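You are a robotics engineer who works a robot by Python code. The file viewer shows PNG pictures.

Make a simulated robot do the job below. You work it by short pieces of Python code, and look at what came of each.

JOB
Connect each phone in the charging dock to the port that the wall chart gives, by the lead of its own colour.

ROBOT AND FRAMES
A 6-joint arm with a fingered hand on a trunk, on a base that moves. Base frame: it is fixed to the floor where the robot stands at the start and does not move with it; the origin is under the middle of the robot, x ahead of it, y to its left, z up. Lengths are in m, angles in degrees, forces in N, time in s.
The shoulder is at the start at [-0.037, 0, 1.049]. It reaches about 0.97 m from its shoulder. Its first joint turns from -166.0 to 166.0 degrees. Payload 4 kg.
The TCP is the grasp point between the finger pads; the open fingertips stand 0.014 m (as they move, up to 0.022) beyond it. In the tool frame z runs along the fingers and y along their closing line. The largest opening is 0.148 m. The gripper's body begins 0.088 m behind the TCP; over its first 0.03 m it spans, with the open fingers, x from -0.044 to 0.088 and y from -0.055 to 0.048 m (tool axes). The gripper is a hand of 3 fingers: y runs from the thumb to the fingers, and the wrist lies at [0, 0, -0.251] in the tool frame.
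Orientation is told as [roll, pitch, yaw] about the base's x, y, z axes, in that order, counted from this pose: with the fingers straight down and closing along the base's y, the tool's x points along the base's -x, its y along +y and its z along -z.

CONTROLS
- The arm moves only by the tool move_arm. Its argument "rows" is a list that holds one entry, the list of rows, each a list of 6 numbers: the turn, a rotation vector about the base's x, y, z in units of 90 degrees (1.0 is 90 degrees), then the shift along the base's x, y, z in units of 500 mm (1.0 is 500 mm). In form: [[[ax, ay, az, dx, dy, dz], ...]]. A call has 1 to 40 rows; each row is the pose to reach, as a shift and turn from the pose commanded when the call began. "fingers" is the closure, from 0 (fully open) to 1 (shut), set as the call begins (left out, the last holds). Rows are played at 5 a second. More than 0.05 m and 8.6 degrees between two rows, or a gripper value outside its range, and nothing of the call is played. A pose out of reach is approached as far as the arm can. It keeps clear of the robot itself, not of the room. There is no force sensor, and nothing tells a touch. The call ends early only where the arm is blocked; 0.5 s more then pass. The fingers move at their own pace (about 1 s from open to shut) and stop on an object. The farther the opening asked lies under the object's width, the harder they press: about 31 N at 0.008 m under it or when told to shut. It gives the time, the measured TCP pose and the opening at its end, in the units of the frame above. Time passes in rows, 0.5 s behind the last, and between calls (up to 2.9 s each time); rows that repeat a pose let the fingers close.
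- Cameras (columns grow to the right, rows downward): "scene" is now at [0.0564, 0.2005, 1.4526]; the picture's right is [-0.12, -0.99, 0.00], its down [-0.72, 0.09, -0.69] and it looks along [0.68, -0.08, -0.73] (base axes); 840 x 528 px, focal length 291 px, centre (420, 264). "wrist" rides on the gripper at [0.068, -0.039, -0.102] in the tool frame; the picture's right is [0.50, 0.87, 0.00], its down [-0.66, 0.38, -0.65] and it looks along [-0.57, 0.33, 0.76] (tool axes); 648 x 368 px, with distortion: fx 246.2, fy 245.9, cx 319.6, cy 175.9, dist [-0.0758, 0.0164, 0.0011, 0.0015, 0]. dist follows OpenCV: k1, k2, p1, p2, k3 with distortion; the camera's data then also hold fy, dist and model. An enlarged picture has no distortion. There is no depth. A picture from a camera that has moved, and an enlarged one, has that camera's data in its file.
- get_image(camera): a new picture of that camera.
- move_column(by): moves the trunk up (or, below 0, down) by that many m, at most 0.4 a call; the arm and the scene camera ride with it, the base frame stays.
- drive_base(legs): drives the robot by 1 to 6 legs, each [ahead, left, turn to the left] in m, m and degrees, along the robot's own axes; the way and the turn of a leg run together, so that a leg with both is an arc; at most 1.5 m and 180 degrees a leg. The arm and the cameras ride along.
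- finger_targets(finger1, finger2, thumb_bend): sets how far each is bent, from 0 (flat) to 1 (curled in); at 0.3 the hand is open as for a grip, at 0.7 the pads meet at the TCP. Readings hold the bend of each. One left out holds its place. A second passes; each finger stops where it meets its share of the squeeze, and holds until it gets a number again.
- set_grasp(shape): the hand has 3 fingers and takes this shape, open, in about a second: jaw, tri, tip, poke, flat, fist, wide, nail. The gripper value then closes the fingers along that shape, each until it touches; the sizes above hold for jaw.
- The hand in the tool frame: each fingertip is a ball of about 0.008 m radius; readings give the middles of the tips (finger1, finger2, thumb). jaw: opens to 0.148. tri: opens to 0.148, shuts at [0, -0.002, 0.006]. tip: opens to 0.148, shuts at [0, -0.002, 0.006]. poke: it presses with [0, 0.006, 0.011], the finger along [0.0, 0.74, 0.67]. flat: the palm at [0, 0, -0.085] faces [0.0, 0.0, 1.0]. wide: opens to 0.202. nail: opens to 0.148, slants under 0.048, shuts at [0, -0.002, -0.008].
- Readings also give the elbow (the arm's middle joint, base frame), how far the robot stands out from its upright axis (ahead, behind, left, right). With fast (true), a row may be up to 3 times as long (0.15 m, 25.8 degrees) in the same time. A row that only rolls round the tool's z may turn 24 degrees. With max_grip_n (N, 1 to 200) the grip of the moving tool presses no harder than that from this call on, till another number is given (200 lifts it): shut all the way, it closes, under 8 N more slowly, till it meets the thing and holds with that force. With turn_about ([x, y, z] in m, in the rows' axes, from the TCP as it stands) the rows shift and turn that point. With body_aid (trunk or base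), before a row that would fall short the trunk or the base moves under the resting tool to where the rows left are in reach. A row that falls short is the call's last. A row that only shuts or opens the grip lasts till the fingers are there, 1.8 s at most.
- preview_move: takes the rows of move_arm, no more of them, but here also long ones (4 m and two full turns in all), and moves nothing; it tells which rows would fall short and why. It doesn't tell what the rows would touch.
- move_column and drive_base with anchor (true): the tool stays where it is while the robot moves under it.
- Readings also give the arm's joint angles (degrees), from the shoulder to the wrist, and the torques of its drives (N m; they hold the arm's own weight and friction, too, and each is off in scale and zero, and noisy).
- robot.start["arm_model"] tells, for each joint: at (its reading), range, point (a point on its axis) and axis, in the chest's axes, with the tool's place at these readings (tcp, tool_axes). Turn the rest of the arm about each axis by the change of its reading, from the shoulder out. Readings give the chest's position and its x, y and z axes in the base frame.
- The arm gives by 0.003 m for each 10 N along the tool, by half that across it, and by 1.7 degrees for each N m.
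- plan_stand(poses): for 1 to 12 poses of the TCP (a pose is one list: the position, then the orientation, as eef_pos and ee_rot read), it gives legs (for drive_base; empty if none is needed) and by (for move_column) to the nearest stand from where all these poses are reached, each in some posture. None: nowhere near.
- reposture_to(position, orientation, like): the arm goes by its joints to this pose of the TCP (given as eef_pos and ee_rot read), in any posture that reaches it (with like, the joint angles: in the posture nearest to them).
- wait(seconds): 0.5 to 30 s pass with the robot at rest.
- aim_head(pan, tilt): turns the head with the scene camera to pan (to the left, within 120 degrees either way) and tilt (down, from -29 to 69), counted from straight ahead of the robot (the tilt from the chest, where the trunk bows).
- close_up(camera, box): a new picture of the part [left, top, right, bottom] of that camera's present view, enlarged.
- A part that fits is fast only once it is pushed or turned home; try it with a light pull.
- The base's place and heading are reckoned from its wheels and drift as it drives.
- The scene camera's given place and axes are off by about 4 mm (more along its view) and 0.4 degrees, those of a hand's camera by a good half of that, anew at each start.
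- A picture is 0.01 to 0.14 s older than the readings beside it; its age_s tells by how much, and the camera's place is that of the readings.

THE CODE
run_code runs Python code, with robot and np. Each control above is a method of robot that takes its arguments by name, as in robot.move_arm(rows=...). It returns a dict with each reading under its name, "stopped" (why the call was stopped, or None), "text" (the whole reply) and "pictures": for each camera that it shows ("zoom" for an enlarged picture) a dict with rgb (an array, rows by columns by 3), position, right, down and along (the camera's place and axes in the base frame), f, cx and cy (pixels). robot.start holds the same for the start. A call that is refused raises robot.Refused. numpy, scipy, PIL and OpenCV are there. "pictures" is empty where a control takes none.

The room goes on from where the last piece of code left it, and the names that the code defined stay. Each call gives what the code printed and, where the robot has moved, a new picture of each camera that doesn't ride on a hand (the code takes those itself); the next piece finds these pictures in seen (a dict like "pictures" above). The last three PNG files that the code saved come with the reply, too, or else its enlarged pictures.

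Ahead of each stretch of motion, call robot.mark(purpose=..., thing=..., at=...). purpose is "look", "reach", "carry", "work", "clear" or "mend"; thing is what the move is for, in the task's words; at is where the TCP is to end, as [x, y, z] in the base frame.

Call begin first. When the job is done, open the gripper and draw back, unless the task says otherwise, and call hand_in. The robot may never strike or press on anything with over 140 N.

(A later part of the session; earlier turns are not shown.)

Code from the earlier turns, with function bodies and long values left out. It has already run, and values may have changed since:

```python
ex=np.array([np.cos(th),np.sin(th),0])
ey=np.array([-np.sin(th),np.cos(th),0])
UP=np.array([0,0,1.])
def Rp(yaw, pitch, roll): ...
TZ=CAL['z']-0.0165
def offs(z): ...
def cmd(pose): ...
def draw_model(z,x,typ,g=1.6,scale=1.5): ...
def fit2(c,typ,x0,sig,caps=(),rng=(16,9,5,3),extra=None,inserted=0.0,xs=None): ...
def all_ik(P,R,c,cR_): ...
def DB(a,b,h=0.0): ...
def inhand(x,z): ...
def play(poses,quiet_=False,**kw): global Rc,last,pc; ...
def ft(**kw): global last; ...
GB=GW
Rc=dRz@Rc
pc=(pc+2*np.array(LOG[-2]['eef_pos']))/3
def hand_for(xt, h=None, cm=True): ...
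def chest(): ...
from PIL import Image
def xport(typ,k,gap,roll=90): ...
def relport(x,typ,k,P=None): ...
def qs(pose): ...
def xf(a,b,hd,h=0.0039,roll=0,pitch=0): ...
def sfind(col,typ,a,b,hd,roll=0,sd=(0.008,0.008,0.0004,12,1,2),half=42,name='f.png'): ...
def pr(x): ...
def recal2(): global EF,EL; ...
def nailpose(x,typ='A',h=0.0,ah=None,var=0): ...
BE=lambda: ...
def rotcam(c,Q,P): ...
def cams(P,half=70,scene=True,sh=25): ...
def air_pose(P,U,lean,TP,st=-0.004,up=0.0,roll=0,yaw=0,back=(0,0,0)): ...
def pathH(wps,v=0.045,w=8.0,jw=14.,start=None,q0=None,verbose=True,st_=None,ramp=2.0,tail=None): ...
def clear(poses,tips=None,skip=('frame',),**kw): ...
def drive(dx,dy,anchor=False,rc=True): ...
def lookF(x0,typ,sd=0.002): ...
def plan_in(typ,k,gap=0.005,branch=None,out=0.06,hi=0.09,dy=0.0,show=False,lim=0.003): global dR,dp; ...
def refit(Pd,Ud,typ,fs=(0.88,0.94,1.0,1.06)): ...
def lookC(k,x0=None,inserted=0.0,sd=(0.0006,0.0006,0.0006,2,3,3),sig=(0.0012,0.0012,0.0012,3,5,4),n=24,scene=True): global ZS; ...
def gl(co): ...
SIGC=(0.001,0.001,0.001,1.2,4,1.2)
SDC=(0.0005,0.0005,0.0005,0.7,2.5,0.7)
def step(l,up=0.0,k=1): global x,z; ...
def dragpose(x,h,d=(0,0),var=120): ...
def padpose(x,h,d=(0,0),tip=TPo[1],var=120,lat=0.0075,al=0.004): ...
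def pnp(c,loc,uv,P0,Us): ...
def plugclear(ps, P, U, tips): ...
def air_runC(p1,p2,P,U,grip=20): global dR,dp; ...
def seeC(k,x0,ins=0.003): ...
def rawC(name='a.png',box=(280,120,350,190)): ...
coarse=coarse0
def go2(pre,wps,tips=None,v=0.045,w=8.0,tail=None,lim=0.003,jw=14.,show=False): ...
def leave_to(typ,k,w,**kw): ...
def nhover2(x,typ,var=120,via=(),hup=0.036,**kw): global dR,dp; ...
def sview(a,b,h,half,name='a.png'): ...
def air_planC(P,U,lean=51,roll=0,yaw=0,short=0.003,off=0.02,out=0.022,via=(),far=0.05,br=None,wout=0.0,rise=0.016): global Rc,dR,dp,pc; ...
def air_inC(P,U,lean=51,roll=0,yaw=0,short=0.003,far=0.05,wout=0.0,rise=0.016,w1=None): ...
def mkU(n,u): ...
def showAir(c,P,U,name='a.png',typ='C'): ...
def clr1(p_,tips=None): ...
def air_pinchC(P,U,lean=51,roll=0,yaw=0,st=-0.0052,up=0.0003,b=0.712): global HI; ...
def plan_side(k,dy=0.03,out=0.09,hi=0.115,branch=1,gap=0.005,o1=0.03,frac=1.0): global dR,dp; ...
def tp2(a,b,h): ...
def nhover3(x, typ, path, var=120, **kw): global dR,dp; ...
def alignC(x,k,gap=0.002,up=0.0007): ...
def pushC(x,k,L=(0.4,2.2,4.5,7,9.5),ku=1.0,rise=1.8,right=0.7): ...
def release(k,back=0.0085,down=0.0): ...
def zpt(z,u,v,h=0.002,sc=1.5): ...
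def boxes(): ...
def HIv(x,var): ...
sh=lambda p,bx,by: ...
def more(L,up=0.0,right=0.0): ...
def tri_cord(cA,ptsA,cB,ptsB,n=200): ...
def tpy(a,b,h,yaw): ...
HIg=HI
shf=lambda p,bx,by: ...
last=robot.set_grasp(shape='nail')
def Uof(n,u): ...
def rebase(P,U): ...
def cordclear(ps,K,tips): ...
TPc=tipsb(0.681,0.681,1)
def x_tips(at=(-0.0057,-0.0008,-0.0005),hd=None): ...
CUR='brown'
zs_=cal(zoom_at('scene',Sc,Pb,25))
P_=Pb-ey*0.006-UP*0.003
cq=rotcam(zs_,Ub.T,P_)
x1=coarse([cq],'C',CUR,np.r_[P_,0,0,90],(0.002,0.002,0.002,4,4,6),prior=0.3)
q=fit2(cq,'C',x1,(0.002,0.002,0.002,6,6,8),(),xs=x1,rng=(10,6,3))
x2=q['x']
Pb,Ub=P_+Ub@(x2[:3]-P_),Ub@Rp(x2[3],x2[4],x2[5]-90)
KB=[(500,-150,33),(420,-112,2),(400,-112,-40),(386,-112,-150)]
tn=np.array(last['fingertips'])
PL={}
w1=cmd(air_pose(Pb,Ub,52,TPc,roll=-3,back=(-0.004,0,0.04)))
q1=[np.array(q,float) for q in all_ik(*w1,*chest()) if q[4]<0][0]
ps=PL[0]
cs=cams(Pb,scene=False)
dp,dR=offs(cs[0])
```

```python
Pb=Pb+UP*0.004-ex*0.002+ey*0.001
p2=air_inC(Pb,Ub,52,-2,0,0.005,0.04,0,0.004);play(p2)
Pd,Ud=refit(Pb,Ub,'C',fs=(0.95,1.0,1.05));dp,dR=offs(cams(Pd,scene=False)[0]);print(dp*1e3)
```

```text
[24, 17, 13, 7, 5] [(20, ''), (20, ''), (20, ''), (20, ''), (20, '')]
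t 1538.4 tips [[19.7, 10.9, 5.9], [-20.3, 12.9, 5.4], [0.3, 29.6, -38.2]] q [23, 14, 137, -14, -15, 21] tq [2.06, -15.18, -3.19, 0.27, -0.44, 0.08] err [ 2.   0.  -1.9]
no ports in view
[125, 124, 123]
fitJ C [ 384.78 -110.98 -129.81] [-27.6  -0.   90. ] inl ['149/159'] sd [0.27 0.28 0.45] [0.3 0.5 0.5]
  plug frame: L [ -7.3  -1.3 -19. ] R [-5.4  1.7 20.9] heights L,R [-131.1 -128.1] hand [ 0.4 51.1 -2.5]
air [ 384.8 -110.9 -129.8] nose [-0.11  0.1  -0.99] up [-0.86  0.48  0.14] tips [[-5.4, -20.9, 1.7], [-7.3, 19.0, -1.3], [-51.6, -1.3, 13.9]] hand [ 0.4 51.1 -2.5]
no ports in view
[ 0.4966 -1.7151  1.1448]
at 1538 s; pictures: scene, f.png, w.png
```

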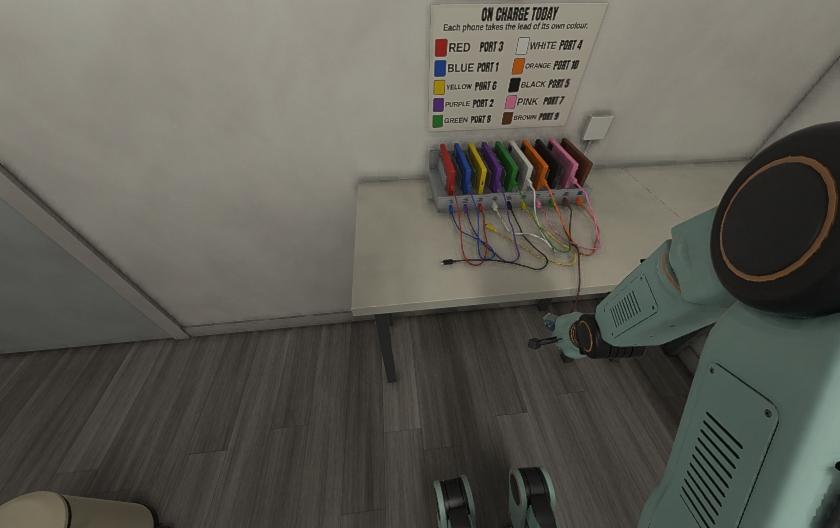

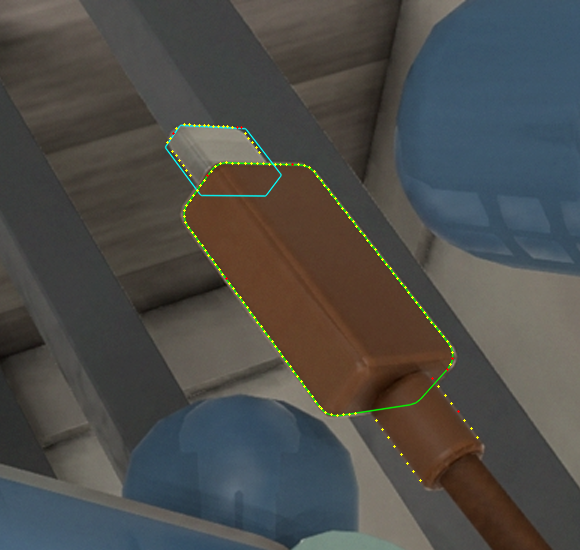

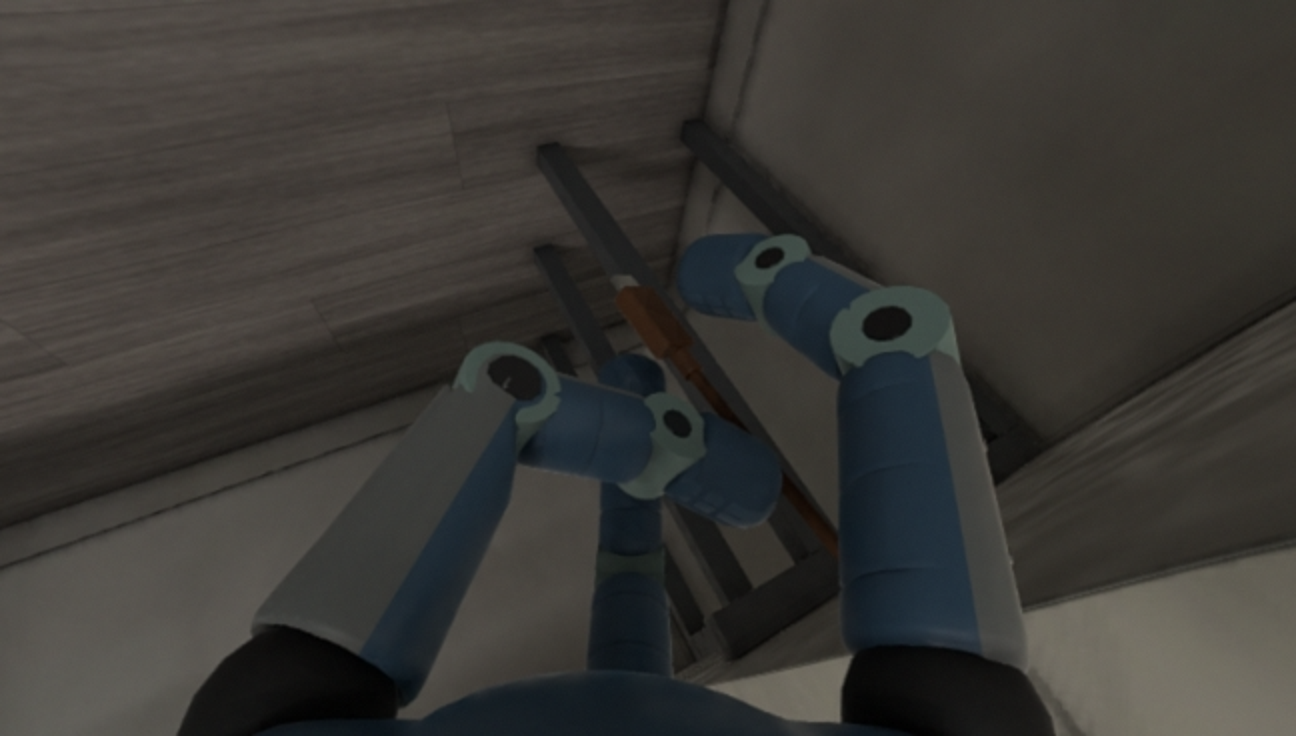

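```python
Pd,Ud=air_pinchC(Pd,Ud,lean=52,up=0.0018)
k=10;print(qs(hand_for(xport('C',k,-0.016))))
ps=plan_in('C',k,dy=-0.075,branch=-1,hi=0.125,show=True,lim=0.002)
```

```text
t 1539.2 tips [[19.7, 10.9, 5.9], [-20.3, 12.9, 5.4], [0.9, 28.0, -38.0]] q [22, 14, 136, -10, -12, 20] tq [1.65, -15.39, -3.41, 0.14, -0.43, 0.12] err [ 1.6  1.3 -1.1]
t 1540.5 bend [0.7, 0.69, 1.0] tips [[9.6, 1.5, 5.7], [-9.1, 2.1, 5.5], [0.1, 27.4, -39.5]] 
no ports in view
fitJ C [ 386.21 -108.   -130.89] [-27.    2.6  89.1] inl ['69/72'] sd [0.71 0.63 0.86] [0.4 0.6 1.1]
  plug frame: L [-5.8  3.3 -7.1] R [-5.5  3.3 11.6] heights L,R [-128.  -127.7] hand [-0.  52.1  0.1]
air [ 381.3 -112.4 -132.9] nose [-0.15  0.11 -0.98] up [-0.87  0.46  0.19] tips [[-5.5, -11.6, 3.3], [-5.8, 7.1, 3.3], [-56.6, -1.8, 13.1]] hand [-0.6 49.5  1. ]
ray fix -2.8; tips at [-4.4 -0.8  1.2]
[[33, 44, 44, -134, -43, -52], [33, 44, 44, 46, 43, 128]]
branch [34, 39, 54, -130, -40, -58] vert False rows 30 clear 5.4 C9r J3max 141 ok True
branch [34, 39, 54, -130, -40, -58] vert True rows 35 clear 5.4 C9r J3max 135 ok True
[ 375. -111. -119.] [-0.16  0.09 -0.98] [ 23.  13. 136. -11. -12.  19.]
[ 368. -126. -103.] [-0.18 -0.08 -0.98] [ 26.  11. 137. -17. -14.   9.]
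[ 361. -144.  -83.] [-0.16 -0.27 -0.95] [ 30.   9. 139. -23. -16.  -3.]
[ 355. -162.  -58.] [-0.1  -0.46 -0.88] [ 33.   6. 140. -30. -19. -14.]
[ 350. -181.  -29.] [-0.01 -0.62 -0.78] [ 38.   3. 141. -37. -21. -25.]
[ 350. -193.    1.] [ 0.11 -0.75 -0.65] [ 41.  -0. 140. -45. -24. -34.]
[ 361. -198.   32.] [ 0.26 -0.82 -0.51] [ 43.  -3. 139. -52. -26. -42.]
[ 382. -204.   67.] [ 0.41 -0.84 -0.36] [ 45.  -4. 135. -60. -28. -49.]
[ 412. -212.  102.] [ 0.57 -0.8  -0.2 ] [ 45.  -3. 129. -69. -30. -55.]
[ 448. -221.  128.] [ 0.72 -0.69 -0.08] [ 45.  -1. 121. -78. -32. -59.]
[ 489. -230.  133.] [ 0.84 -0.54 -0.02] [ 44.   5. 111. -89. -35. -63.]
[ 536. -242.  130.] [ 0.93 -0.36  0.01] [  43.   12.   99. -100.  -37.  -65.]
[ 592. -255.  122.] [ 0.99 -0.17  0.01] [  40.   21.   84. -112.  -39.  -66.]
[ 656. -264.  110.] [ 1. -0.  0.] [  37.   31.   66. -124.  -40.  -66.]
[ 696. -265.   93.] [ 1.  0. -0.] [  34.   38.   55. -129.  -40.  -59.]
at 1540 s; pictures: scene, w.png, f.png
```

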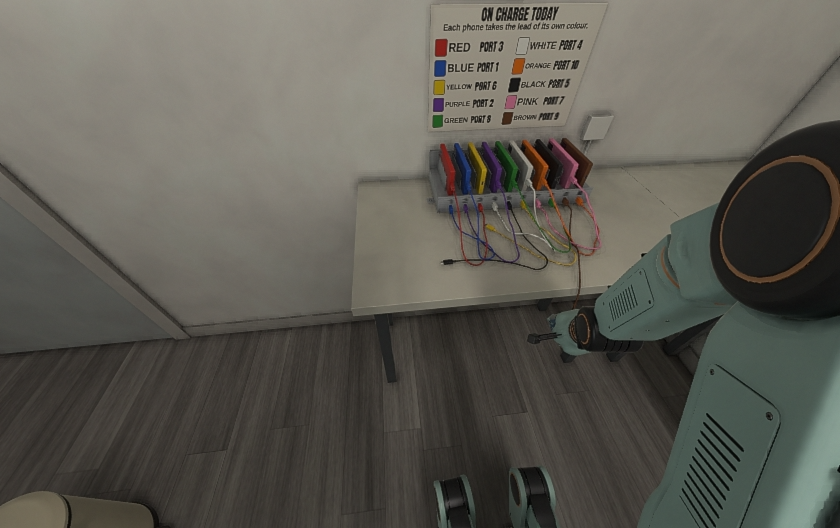

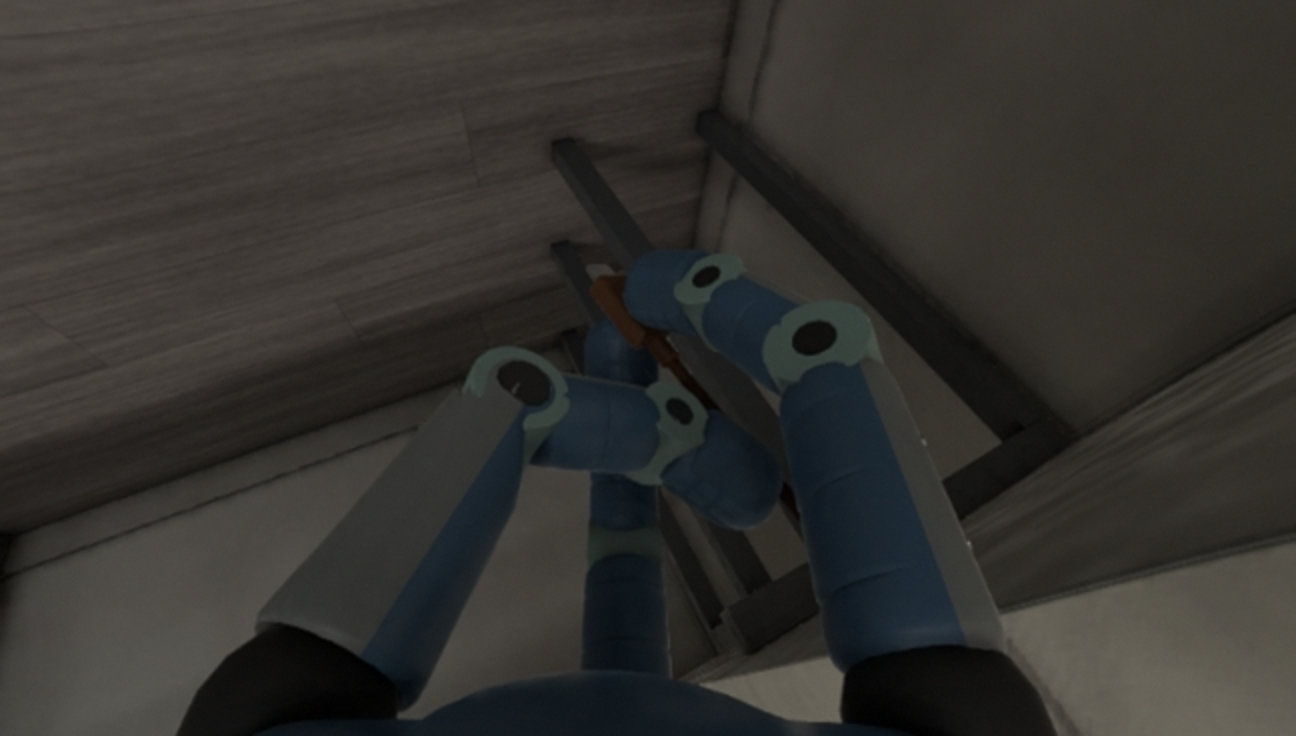

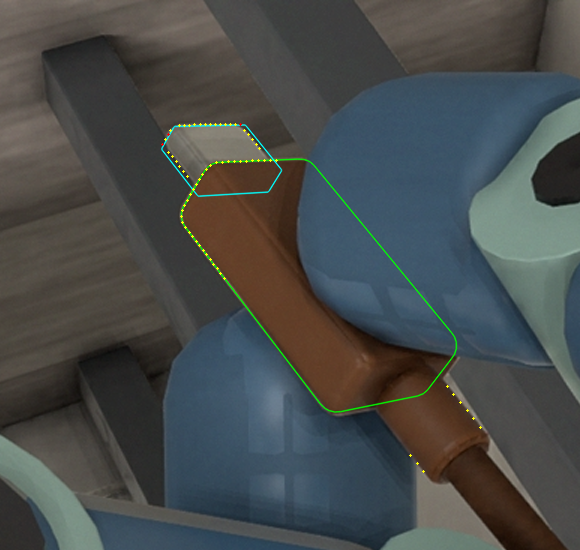

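```python
n_=len(ps);ps=[(p_+(UP*0.003)*np.clip((i-(n_-9))/8,0,1),R_) for i,(p_,R_) in enumerate(ps)]
robot.mark(purpose='carry',thing='brown lead, plug to the brown phone',at=ps[-1][0].tolist());play(ps)
x0=x_tips(at=(-0.0047,-0.0008,0.0012));relport(x0,'C',k)
x,z=lookC(k,x0=x0,sig=SIGC,sd=SDC)
```

```text
t 1547.1 tips [[9.1, 5.5, 5.8], [-9.1, 5.4, 6.8], [0.3, 27.1, -40.9]] q [34, 39, 53, -130, -40, -58] tq [4.14, -26.81, -8.21, 0.76, 0.45, 0.04] err [ 0.5  2.3 -0.4]
  tip rel port: ahead -4.59 left 1.59 up -0.95 | yaw 0.4 pitch 0.3 roll 89.7
   tieE n 36 (12 horiz) score 0.38 shift [ 0.04 -0.03]
   tieE n 27 (10 horiz) score 0.30 shift [-0.03  0.01]
fitJ C [ 708.95 -261.92   82.44] [ 0.6 -0.9 89.1] inl ['54/83', '35/37'] sd [0.03 0.07 0.08] [0.3 0.5 0.5]
  plug frame: L [-4.6  0.7 -7.8] R [-5.7  0.8 10.4] heights L,R [83.1 83.4] hand [27.4 49.9  0.7]
  tip rel port: ahead -4.18 left 2.15 up -0.93 | yaw 0.6 pitch -0.9 roll 89.1
at 1547 s; pictures: scene, w.png, f.png
```

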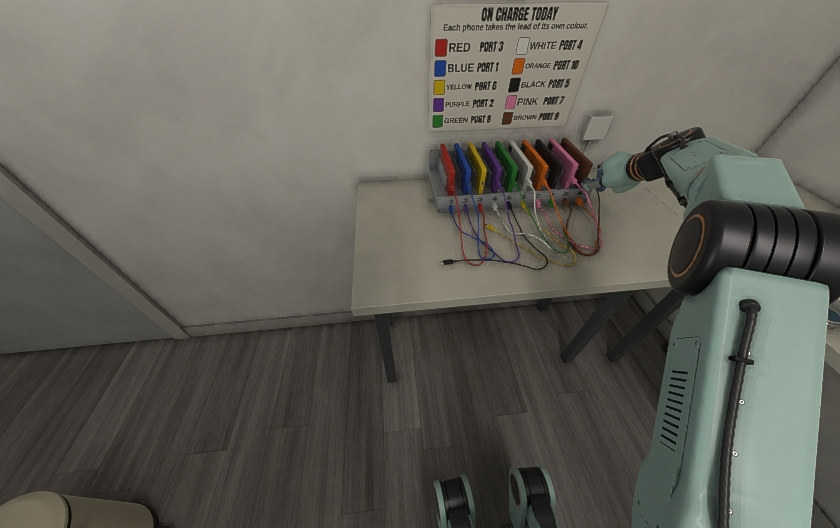

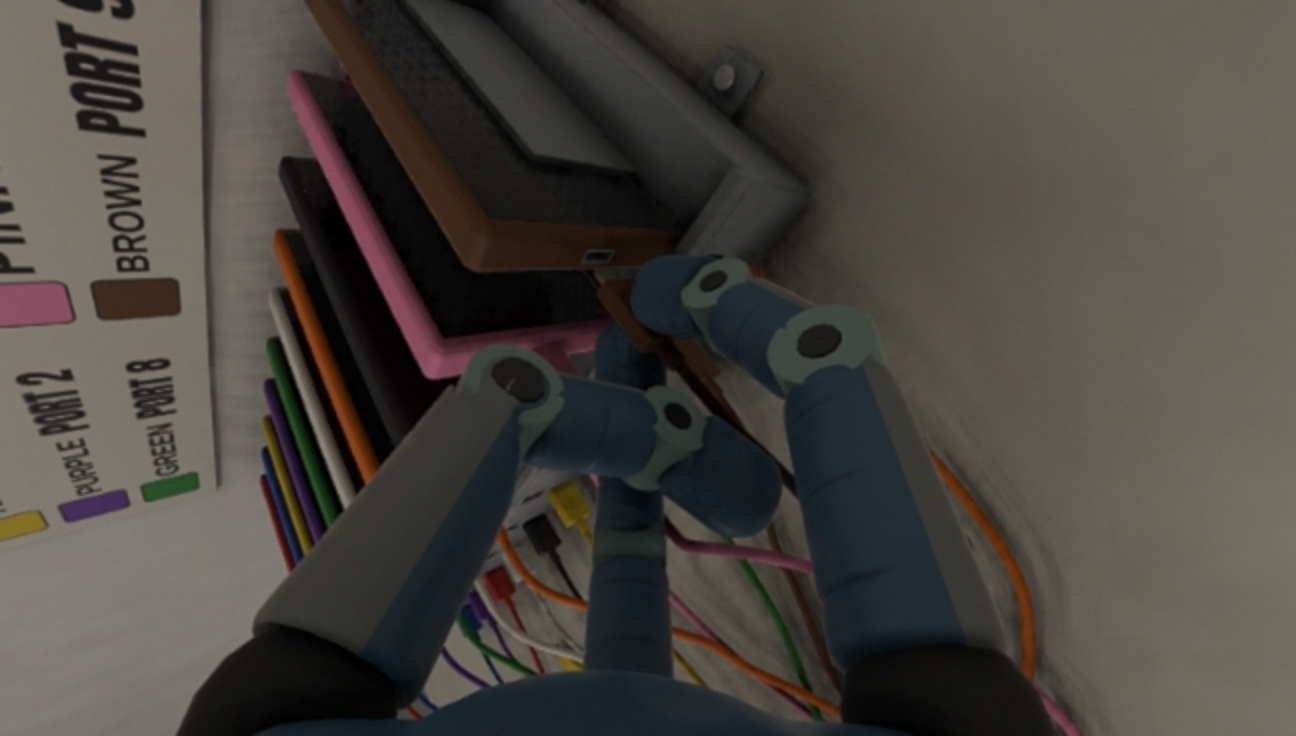

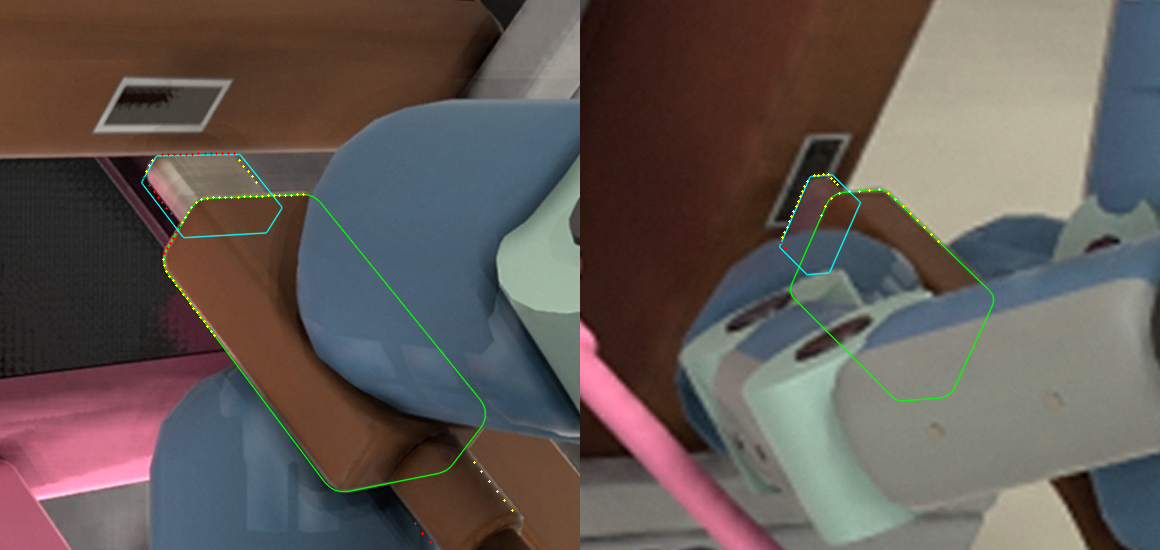

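```python
HI=inhand(x,z);x,z=alignC(x,k,up=0.0004)
```

```text
t 1548.0 tips [[9.1, 5.5, 5.8], [-9.1, 5.4, 6.8], [0.3, 27.1, -40.9]] q [34, 40, 53, -128, -40, -58] tq [4.24, -26.66, -8.55, 0.63, 0.34, 0.14] err [-0.4 -0.3  0.4]
   tieE n 28 (12 horiz) score 0.38 shift [-0.05  0.08]
   tieE n 24 (10 horiz) score 0.37 shift [-0.12 -0.12]
fitJ C [ 709.96 -263.71   83.53] [ 0.2 -0.4 90. ] inl ['66/85', '33/38'] sd [0.04 0.07 0.07] [0.3 0.4 0.5]
  plug frame: L [-4.5  0.6 -7.9] R [-5.7  0.6 10.3] heights L,R [84.1 84.1] hand [26.8 50.6  1.7]
  tip rel port: ahead -3.17 left 0.25 up 0.30 | yaw 0.2 pitch -0.4 roll 90.0
at 1548 s; pictures: scene, w.png, f.png
```

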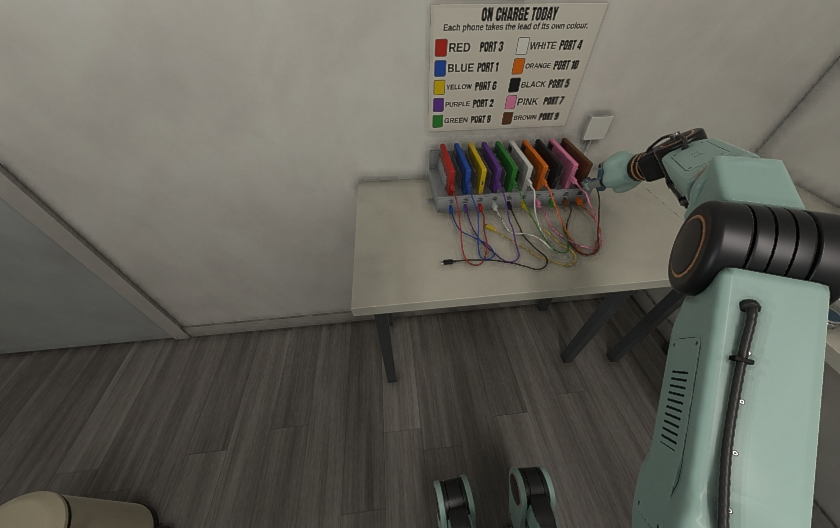

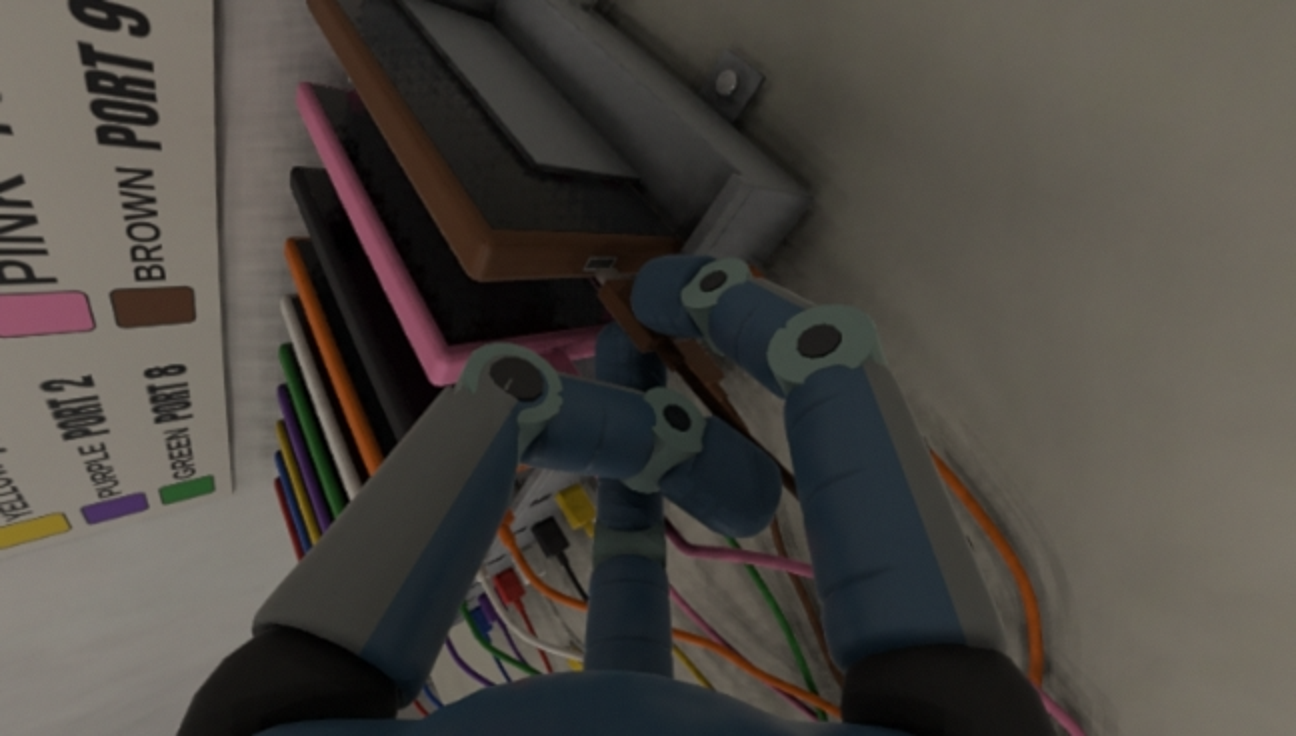

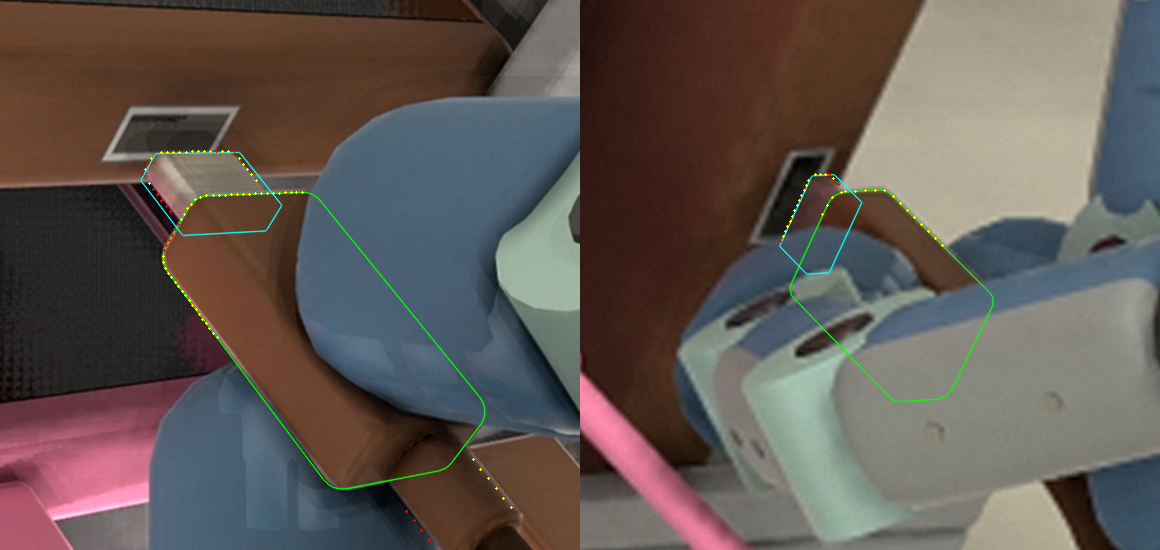

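```python
pushC(x,k,ku=0.8,L=(0.8,2.8,5.2,7.8,10.3),rise=1.6)
try: x,z=seeC(k,xport('C',k,-0.002),ins=0.002)
except TypeError: print('no fit')
```

```text
tip rel port: ahead -3.17 left 0.25 up 0.30 | yaw 0.2 pitch -0.4 roll 90.0
t 1549.4 tips [[8.1, 6.5, 6.5], [-8.5, 8.3, 6.1], [0.3, 27.1, -40.9]] q [34, 41, 49, -131, -42, -56] tq [0.98, -26.99, -9.84, 1.48, 0.91, 0.13] err [-2.4 -0.7  1.6]
   tieE n 18 (6 horiz) score 0.27 shift [-1.37  1.28]
   tieE n 19 (7 horiz) score 0.27 shift [0.07 0.23]
fitJ C [ 715.81 -264.68   82.86] [ 2.5 -0.7 89.5] inl ['42/53', '4/11'] sd [0.06 0.24 0.23] [0.8 1.4 1.5]
  plug frame: L [-5.2  2.  -6.6] R [-4.7  2.6 10.1] heights L,R [84.9 85.6] hand [26.9 50.4  1.7]
  tip rel port: ahead 2.67 left -0.03 up -0.46 | yaw 2.5 pitch -0.7 roll 89.5
at 1549 s; pictures: scene, a.png, w.png, f.png
```

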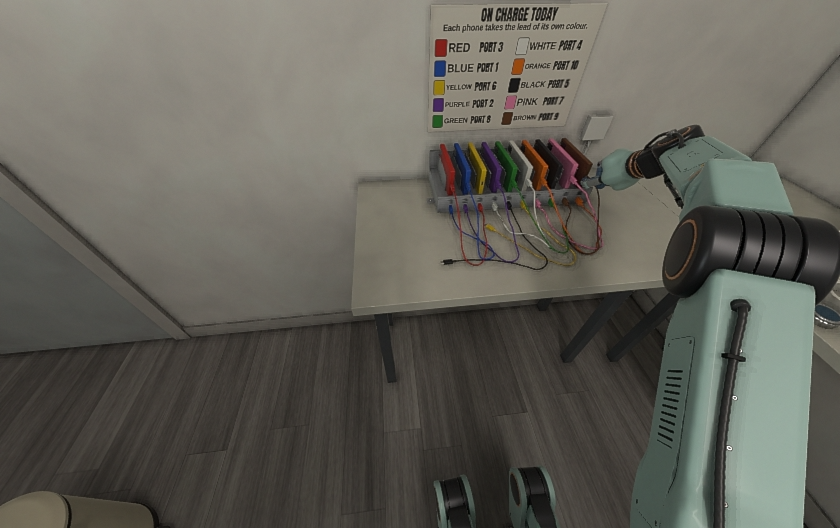

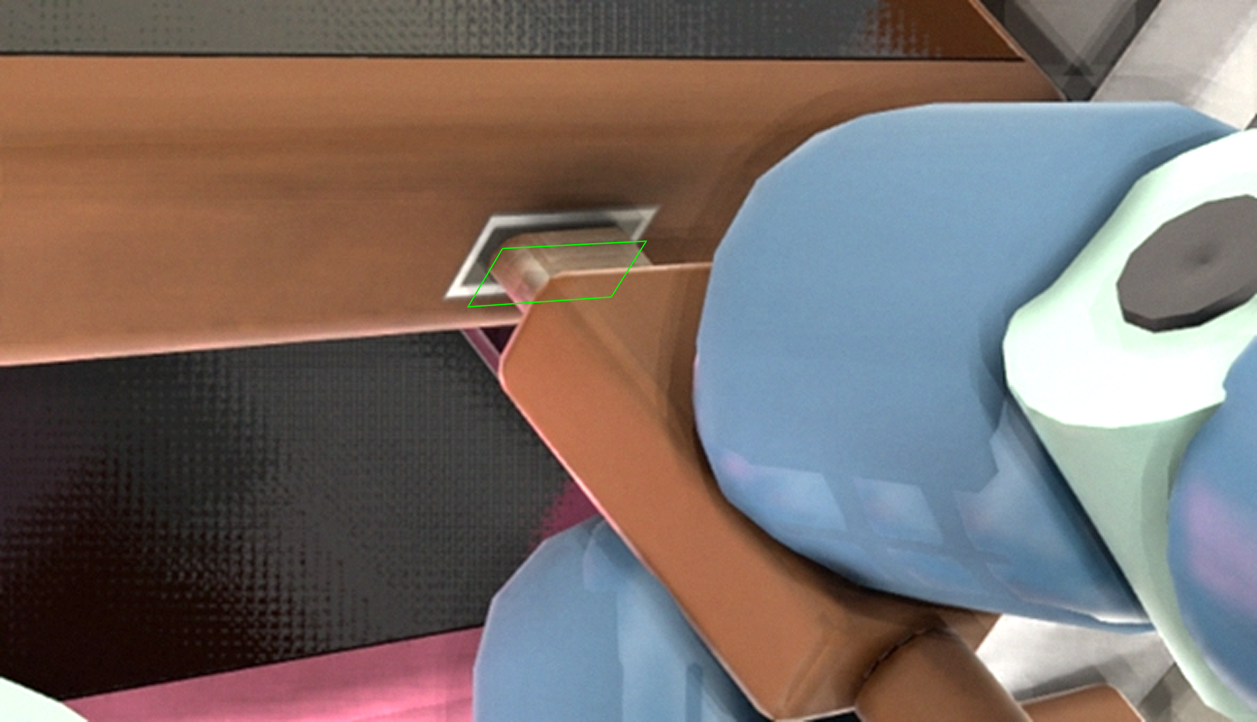

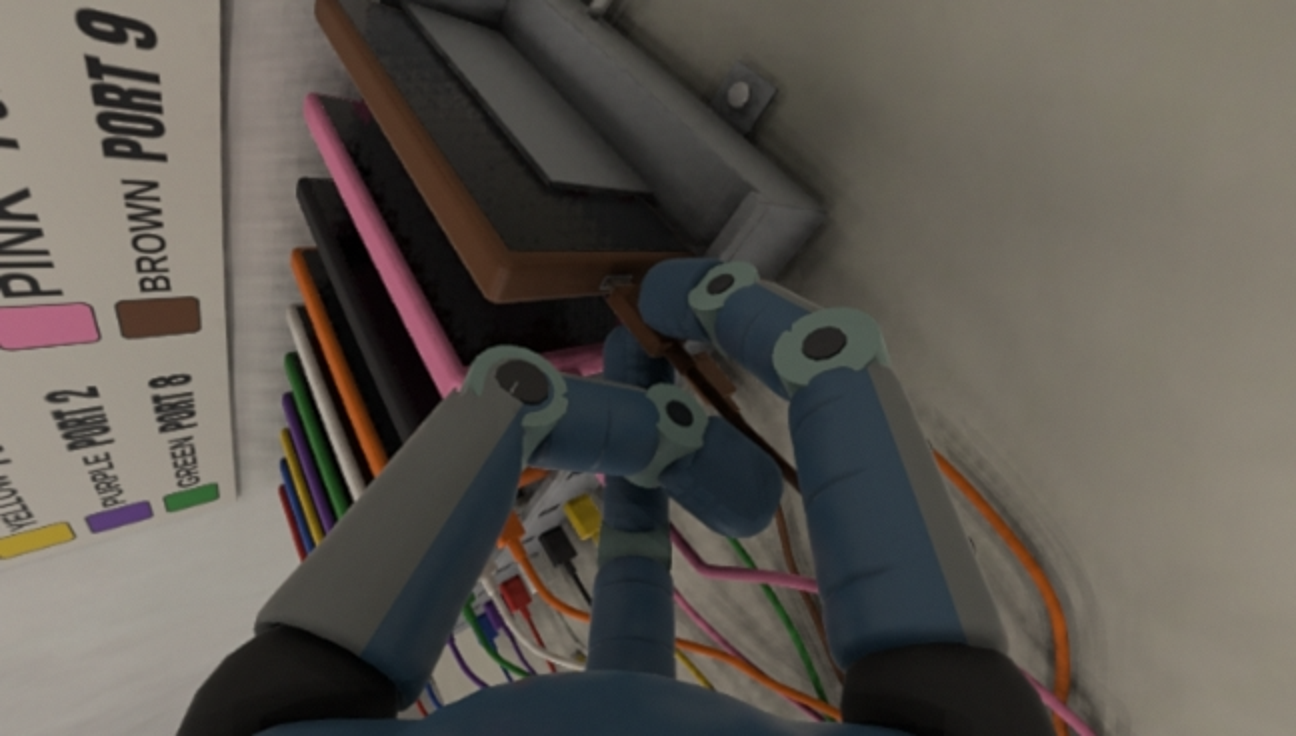

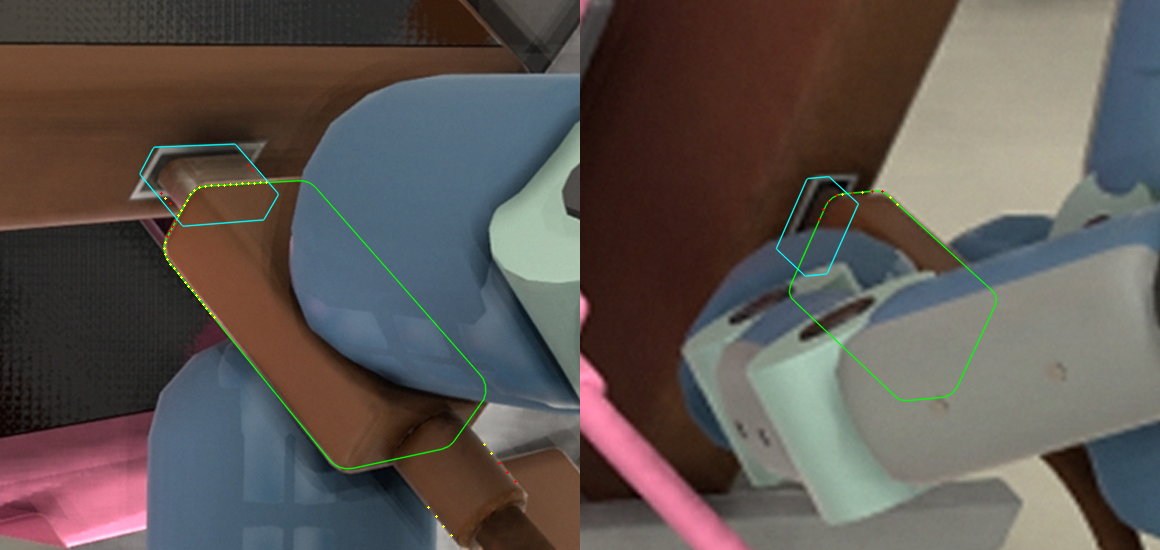

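```python
p0=pc.copy();play([(p0+(ex*a+UP*b-ey*c)*1e-3,Rc) for a,b,c in[(1.0,0.1,-0.3),(2.8,0.3,-0.4),(4.6,0.5,-0.4)]]);rawC();print(last['joint torques'])
```

```text
t 1550.5 tips [[9.5, 7.7, 6.7], [-7.7, 9.2, 7.2], [0.1, 26.5, -41.4]] q [34, 42, 47, -132, -42, -54] tq [1.03, -26.59, -10.35, 1.67, 1.15, 0.06] err [-1.  -1.1  0.6]
[1.03, -26.59, -0.35, -10.35, 1.67, 1.15, 0.06]
at 1550 s; pictures: scene, a.png
```

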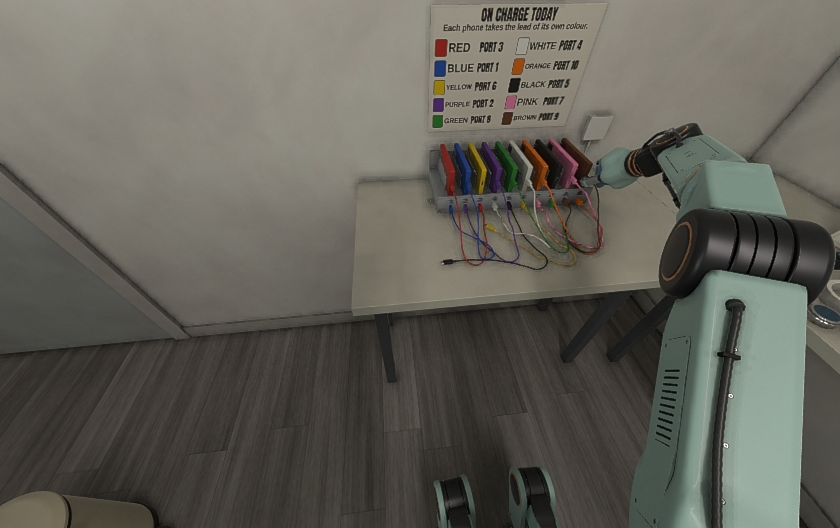

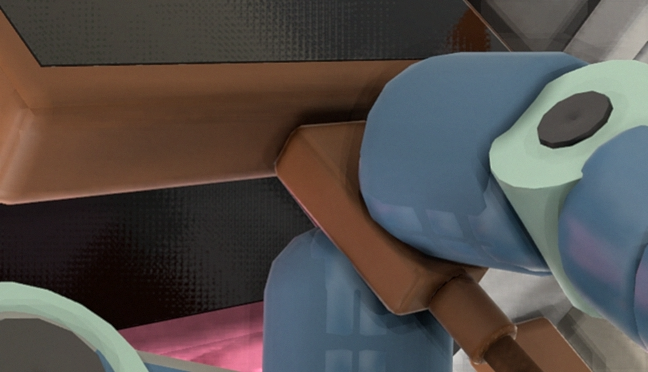

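```python
more(2.4,up=0.3,right=0.0);print(last['joint torques']);rawC()
release(k,back=0.008,down=0.002);z=sview(0.57,-0.02,0.0,110,name='c.png')
```

```text
t 1551.4 tips [[8.0, 8.5, 7.5], [-9.2, 8.4, 7.0], [-0.1, 27.8, -40.5]] q [34, 43, 46, -132, -42, -53] tq [1.22, -27.08, -10.76, 1.68, 1.36, 0.14] err [-3.4 -1.7  1.5]
[1.22, -27.08, -0.28, -10.76, 1.68, 1.36, 0.14]
t 1552.1 tips [[9.0, 4.8, 5.9], [-9.7, 5.3, 6.1], [-0.1, 27.8, -40.5]] q [34, 41, 50, -130, -41, -56] tq [4.12, -24.69, -7.55, 0.35, 0.15, 0.04] err [ 0.8  0.4 -0.6]
t 1553.4 bend [0.65, 0.65, 1.0] tips [[15.7, 7.5, 6.2], [-15.7, 9.1, 5.4], [0.2, 28.8, -38.4]]
at 1553 s; pictures: scene, a.png, b.png, c.png
```

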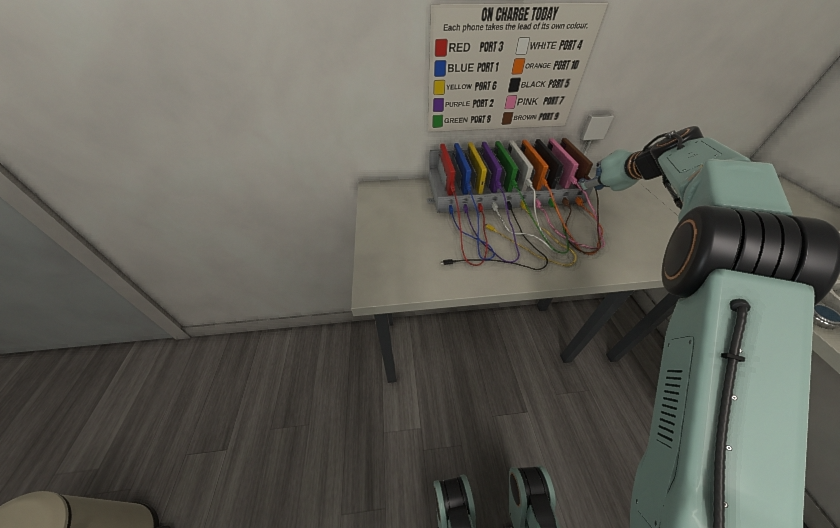

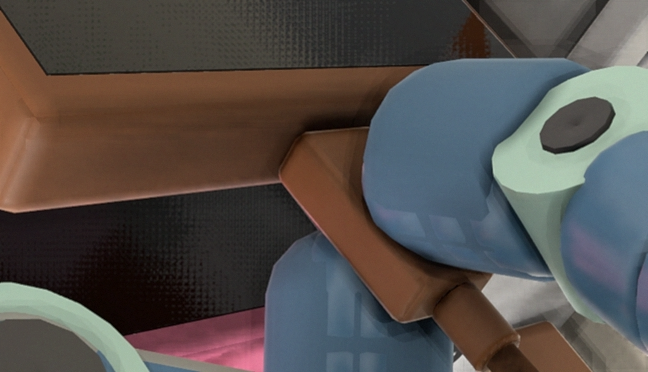

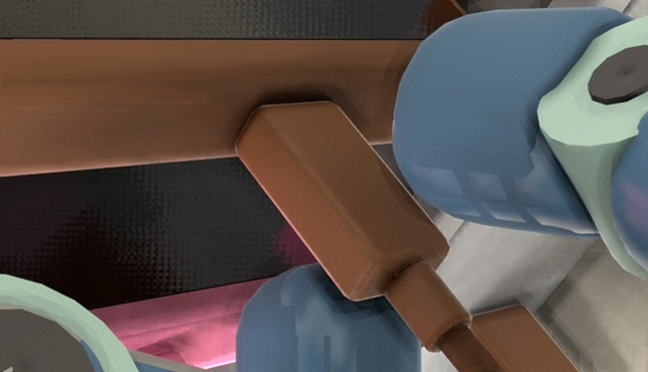

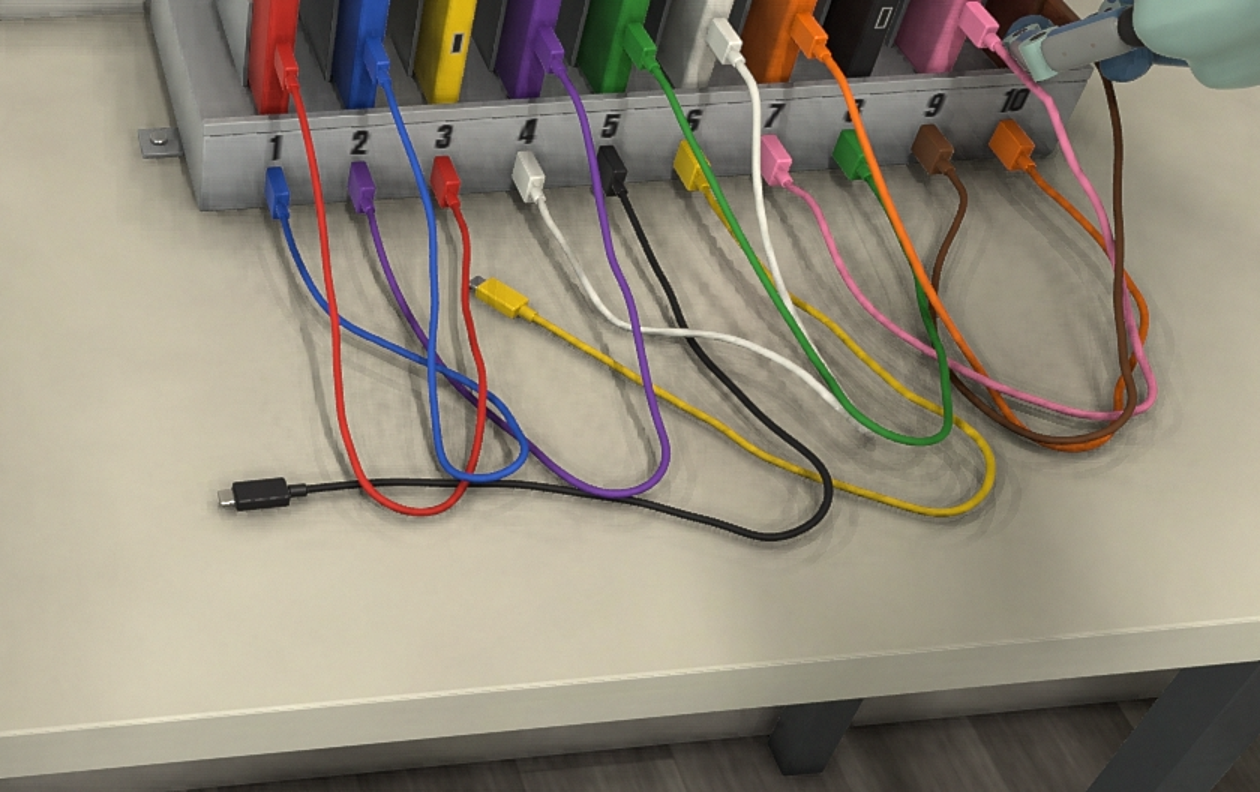

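```python
CUR='black';xc=sfind('black','C',0.527,0.156,90,sd=(0.005,0.005,0.0004,6,1,2))
b0=np.r_[last['robot x, y, heading'][:2],0];bx0,by0=b0@ex,b0@ey;print(bx0,by0)
DX,DY=-0.033-bx0,0.172-by0
dp,dR=np.array([0,0,0.0003]),np.eye(3)
p=nailpose(xc,'C',h=0.085,var=120);p=(p[0]-ex*(DX+0.012)-ey*(DY-0.012),p[1]);print(qs(p))
ps=leave_to('C',10,[DB(0.59,-0.22,0.145),DB(0.53,-0.06,0.135),p],lim=0.0015,show=True)
print(qs(shf(hand_for(xport('C',8,-0.016),HIg),-0.033,0.172)))
```

```text
fit C [0.3942 0.3808 0.8022] [118.4  -0.7   0.7] inl 98/129 sc 65 sd [0.28 0.09 0.3 ] [1.  1.  1.1] | others [(65, 1), (65, 1)]
black C [525.8 154.7   2.9  90.8  -0.7   0.7]
-0.029514382979381557 0.07322807656456903
[[0, 18, 75, 0, 74, -31]]
rows 21 way [[35, 36, 57, -128, -42, -59], [0, 18, 75, 0, 74, -31]] J2min -1 J3 57 109 |J5|min 1
clearance {'C9r': (7.1, 'F2m', 0), 'C10': (5.6, 'F2tip', 0), 'C10r': (5.7, 'F2tip', 0)}
[ 677. -264.  123.] [ 0.78 -0.01 -0.62] [  35.   33.   62. -125.  -39.  -58.]
[ 643. -249.  140.] [ 0.81 -0.1  -0.57] [  35.   23.   78. -114.  -29.  -56.]
[ 608. -234.  152.] [ 0.82 -0.22 -0.54] [  33.   14.   92. -103.  -19.  -53.]
[ 576. -216.  154.] [ 0.78 -0.34 -0.53] [ 29.   8. 101. -90.  -7. -50.]
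[ 551. -179.  151.] [ 0.72 -0.43 -0.55] [ 22.   3. 107. -76.   5. -47.]
[ 535. -125.  147.] [ 0.64 -0.46 -0.61] [ 13.  -0. 109. -61.  19. -44.]
[525. -73. 142.] [ 0.54 -0.45 -0.71] [  5.  -1. 105. -47.  32. -41.]
[518. -31. 133.] [ 0.42 -0.39 -0.82] [  1.   2.  99. -34.  44. -38.]
[514.   9. 118.] [ 0.27 -0.29 -0.92] [ -1.   6.  91. -21.  55. -35.]
[515.  48. 100.] [ 0.12 -0.14 -0.98] [ -1.  12.  82.  -9.  66. -33.]
[517.  76.  85.] [ 0.  0. -1.] [ -0.  18.  75.  -0.  74. -31.]
[[34, 47, 40, -133, -45, -53], [34, 47, 40, 47, 45, 127]]
at 1553 s; pictures: scene, f.png
```

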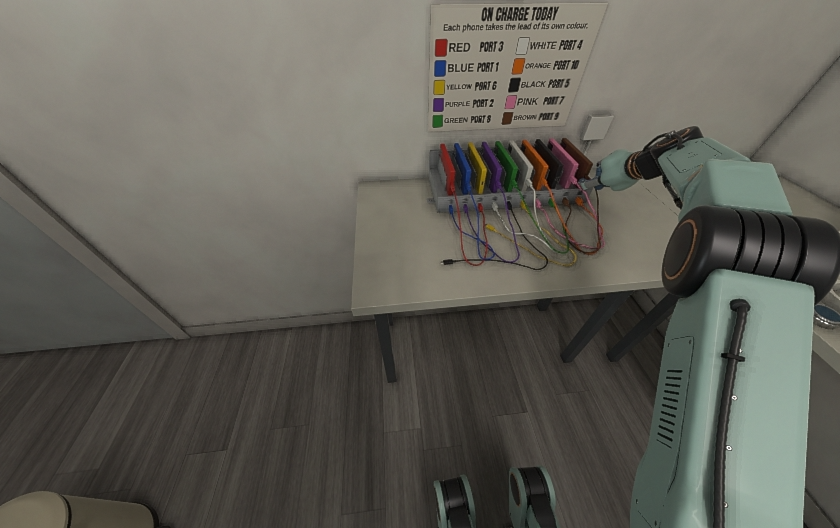

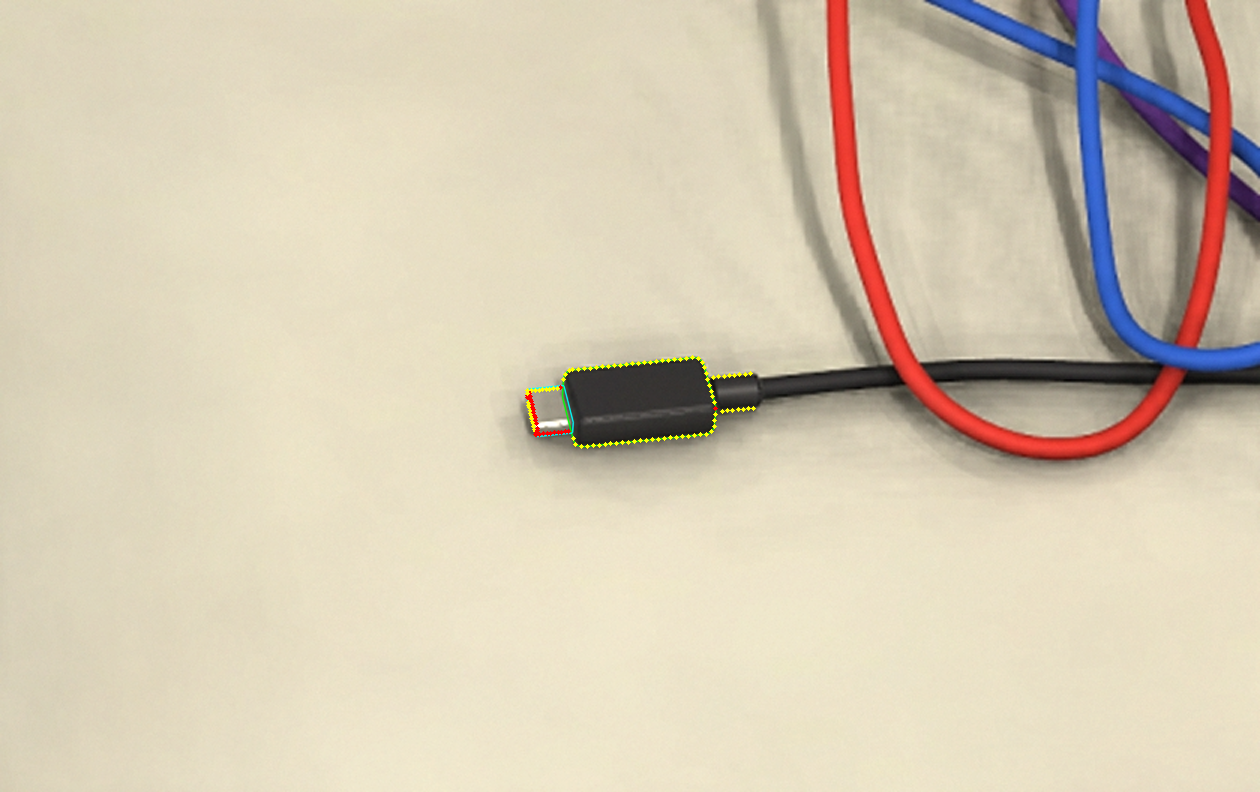

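```python
robot.mark(purpose='reach',thing='black lead, phone plug',at=nailpose(xc,'C',h=0,var=120)[0].tolist())
play(ps);drive(DX,DY);recal2();last=robot.set_grasp(shape='nail');print(np.round(BE()@(pc-[0,0,TZ])*1e3))
xc,z=lookF(xf(0.5258,0.1547,90.8),'C',sd=0.003);pr(xc)
z=sview(0.72,-0.07,0.07,110,name='c.png')
```

```text
t 1558.7 tips [[15.7, 7.5, 6.2], [-15.7, 9.1, 5.4], [0.7, 28.8, -38.1]] q [0, 18, 74, 0, 74, -30] tq [1.41, -20.94, -7.39, 0.16, -0.04, 0.09] err [-1.1  0.1  0.6]
t 1560.3 None base [-0.1074, 0.1393, 27.8] q [0, 18, 74, 0, 74, -31]
base at -0.031 0.173
Traceback (most recent call last):
  File "code808", line 2, in <module>
    play(ps);drive(DX,DY);recal2();last=robot.set_grasp(shape='nail');print(np.round(BE()@(pc-[0,0,TZ])*1e3))
                          ~~~~~~^^
  File "code402", line 4, in recal2
    recal();EF,EL=D0+dEF,L0+dEL
    ~~~~~^^
  File "code294", line 3, in recal
    o=dock_check();a=np.polyfit(o[:,0],o[:,1],1);res=o[:,1]-np.polyval(a,o[:,0]);k=(abs(res)<0.0012)&(abs(o[:,2]-np.median(o[:,2]))<0.0012);o=o[k];a=np.polyfit(o[:,0],o[:,1],1)
  File "code104", line 8, in dock_check
    out=np.array(out);a=np.polyfit(out[:,0],out[:,1],1)
                                   ~~~^^^^^
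IndexError: too many indices for array: array is 1-dimensional, but 2 were indexed
at 1560 s; pictures: scene, 5720_zoom.png, 5721_zoom.png
```

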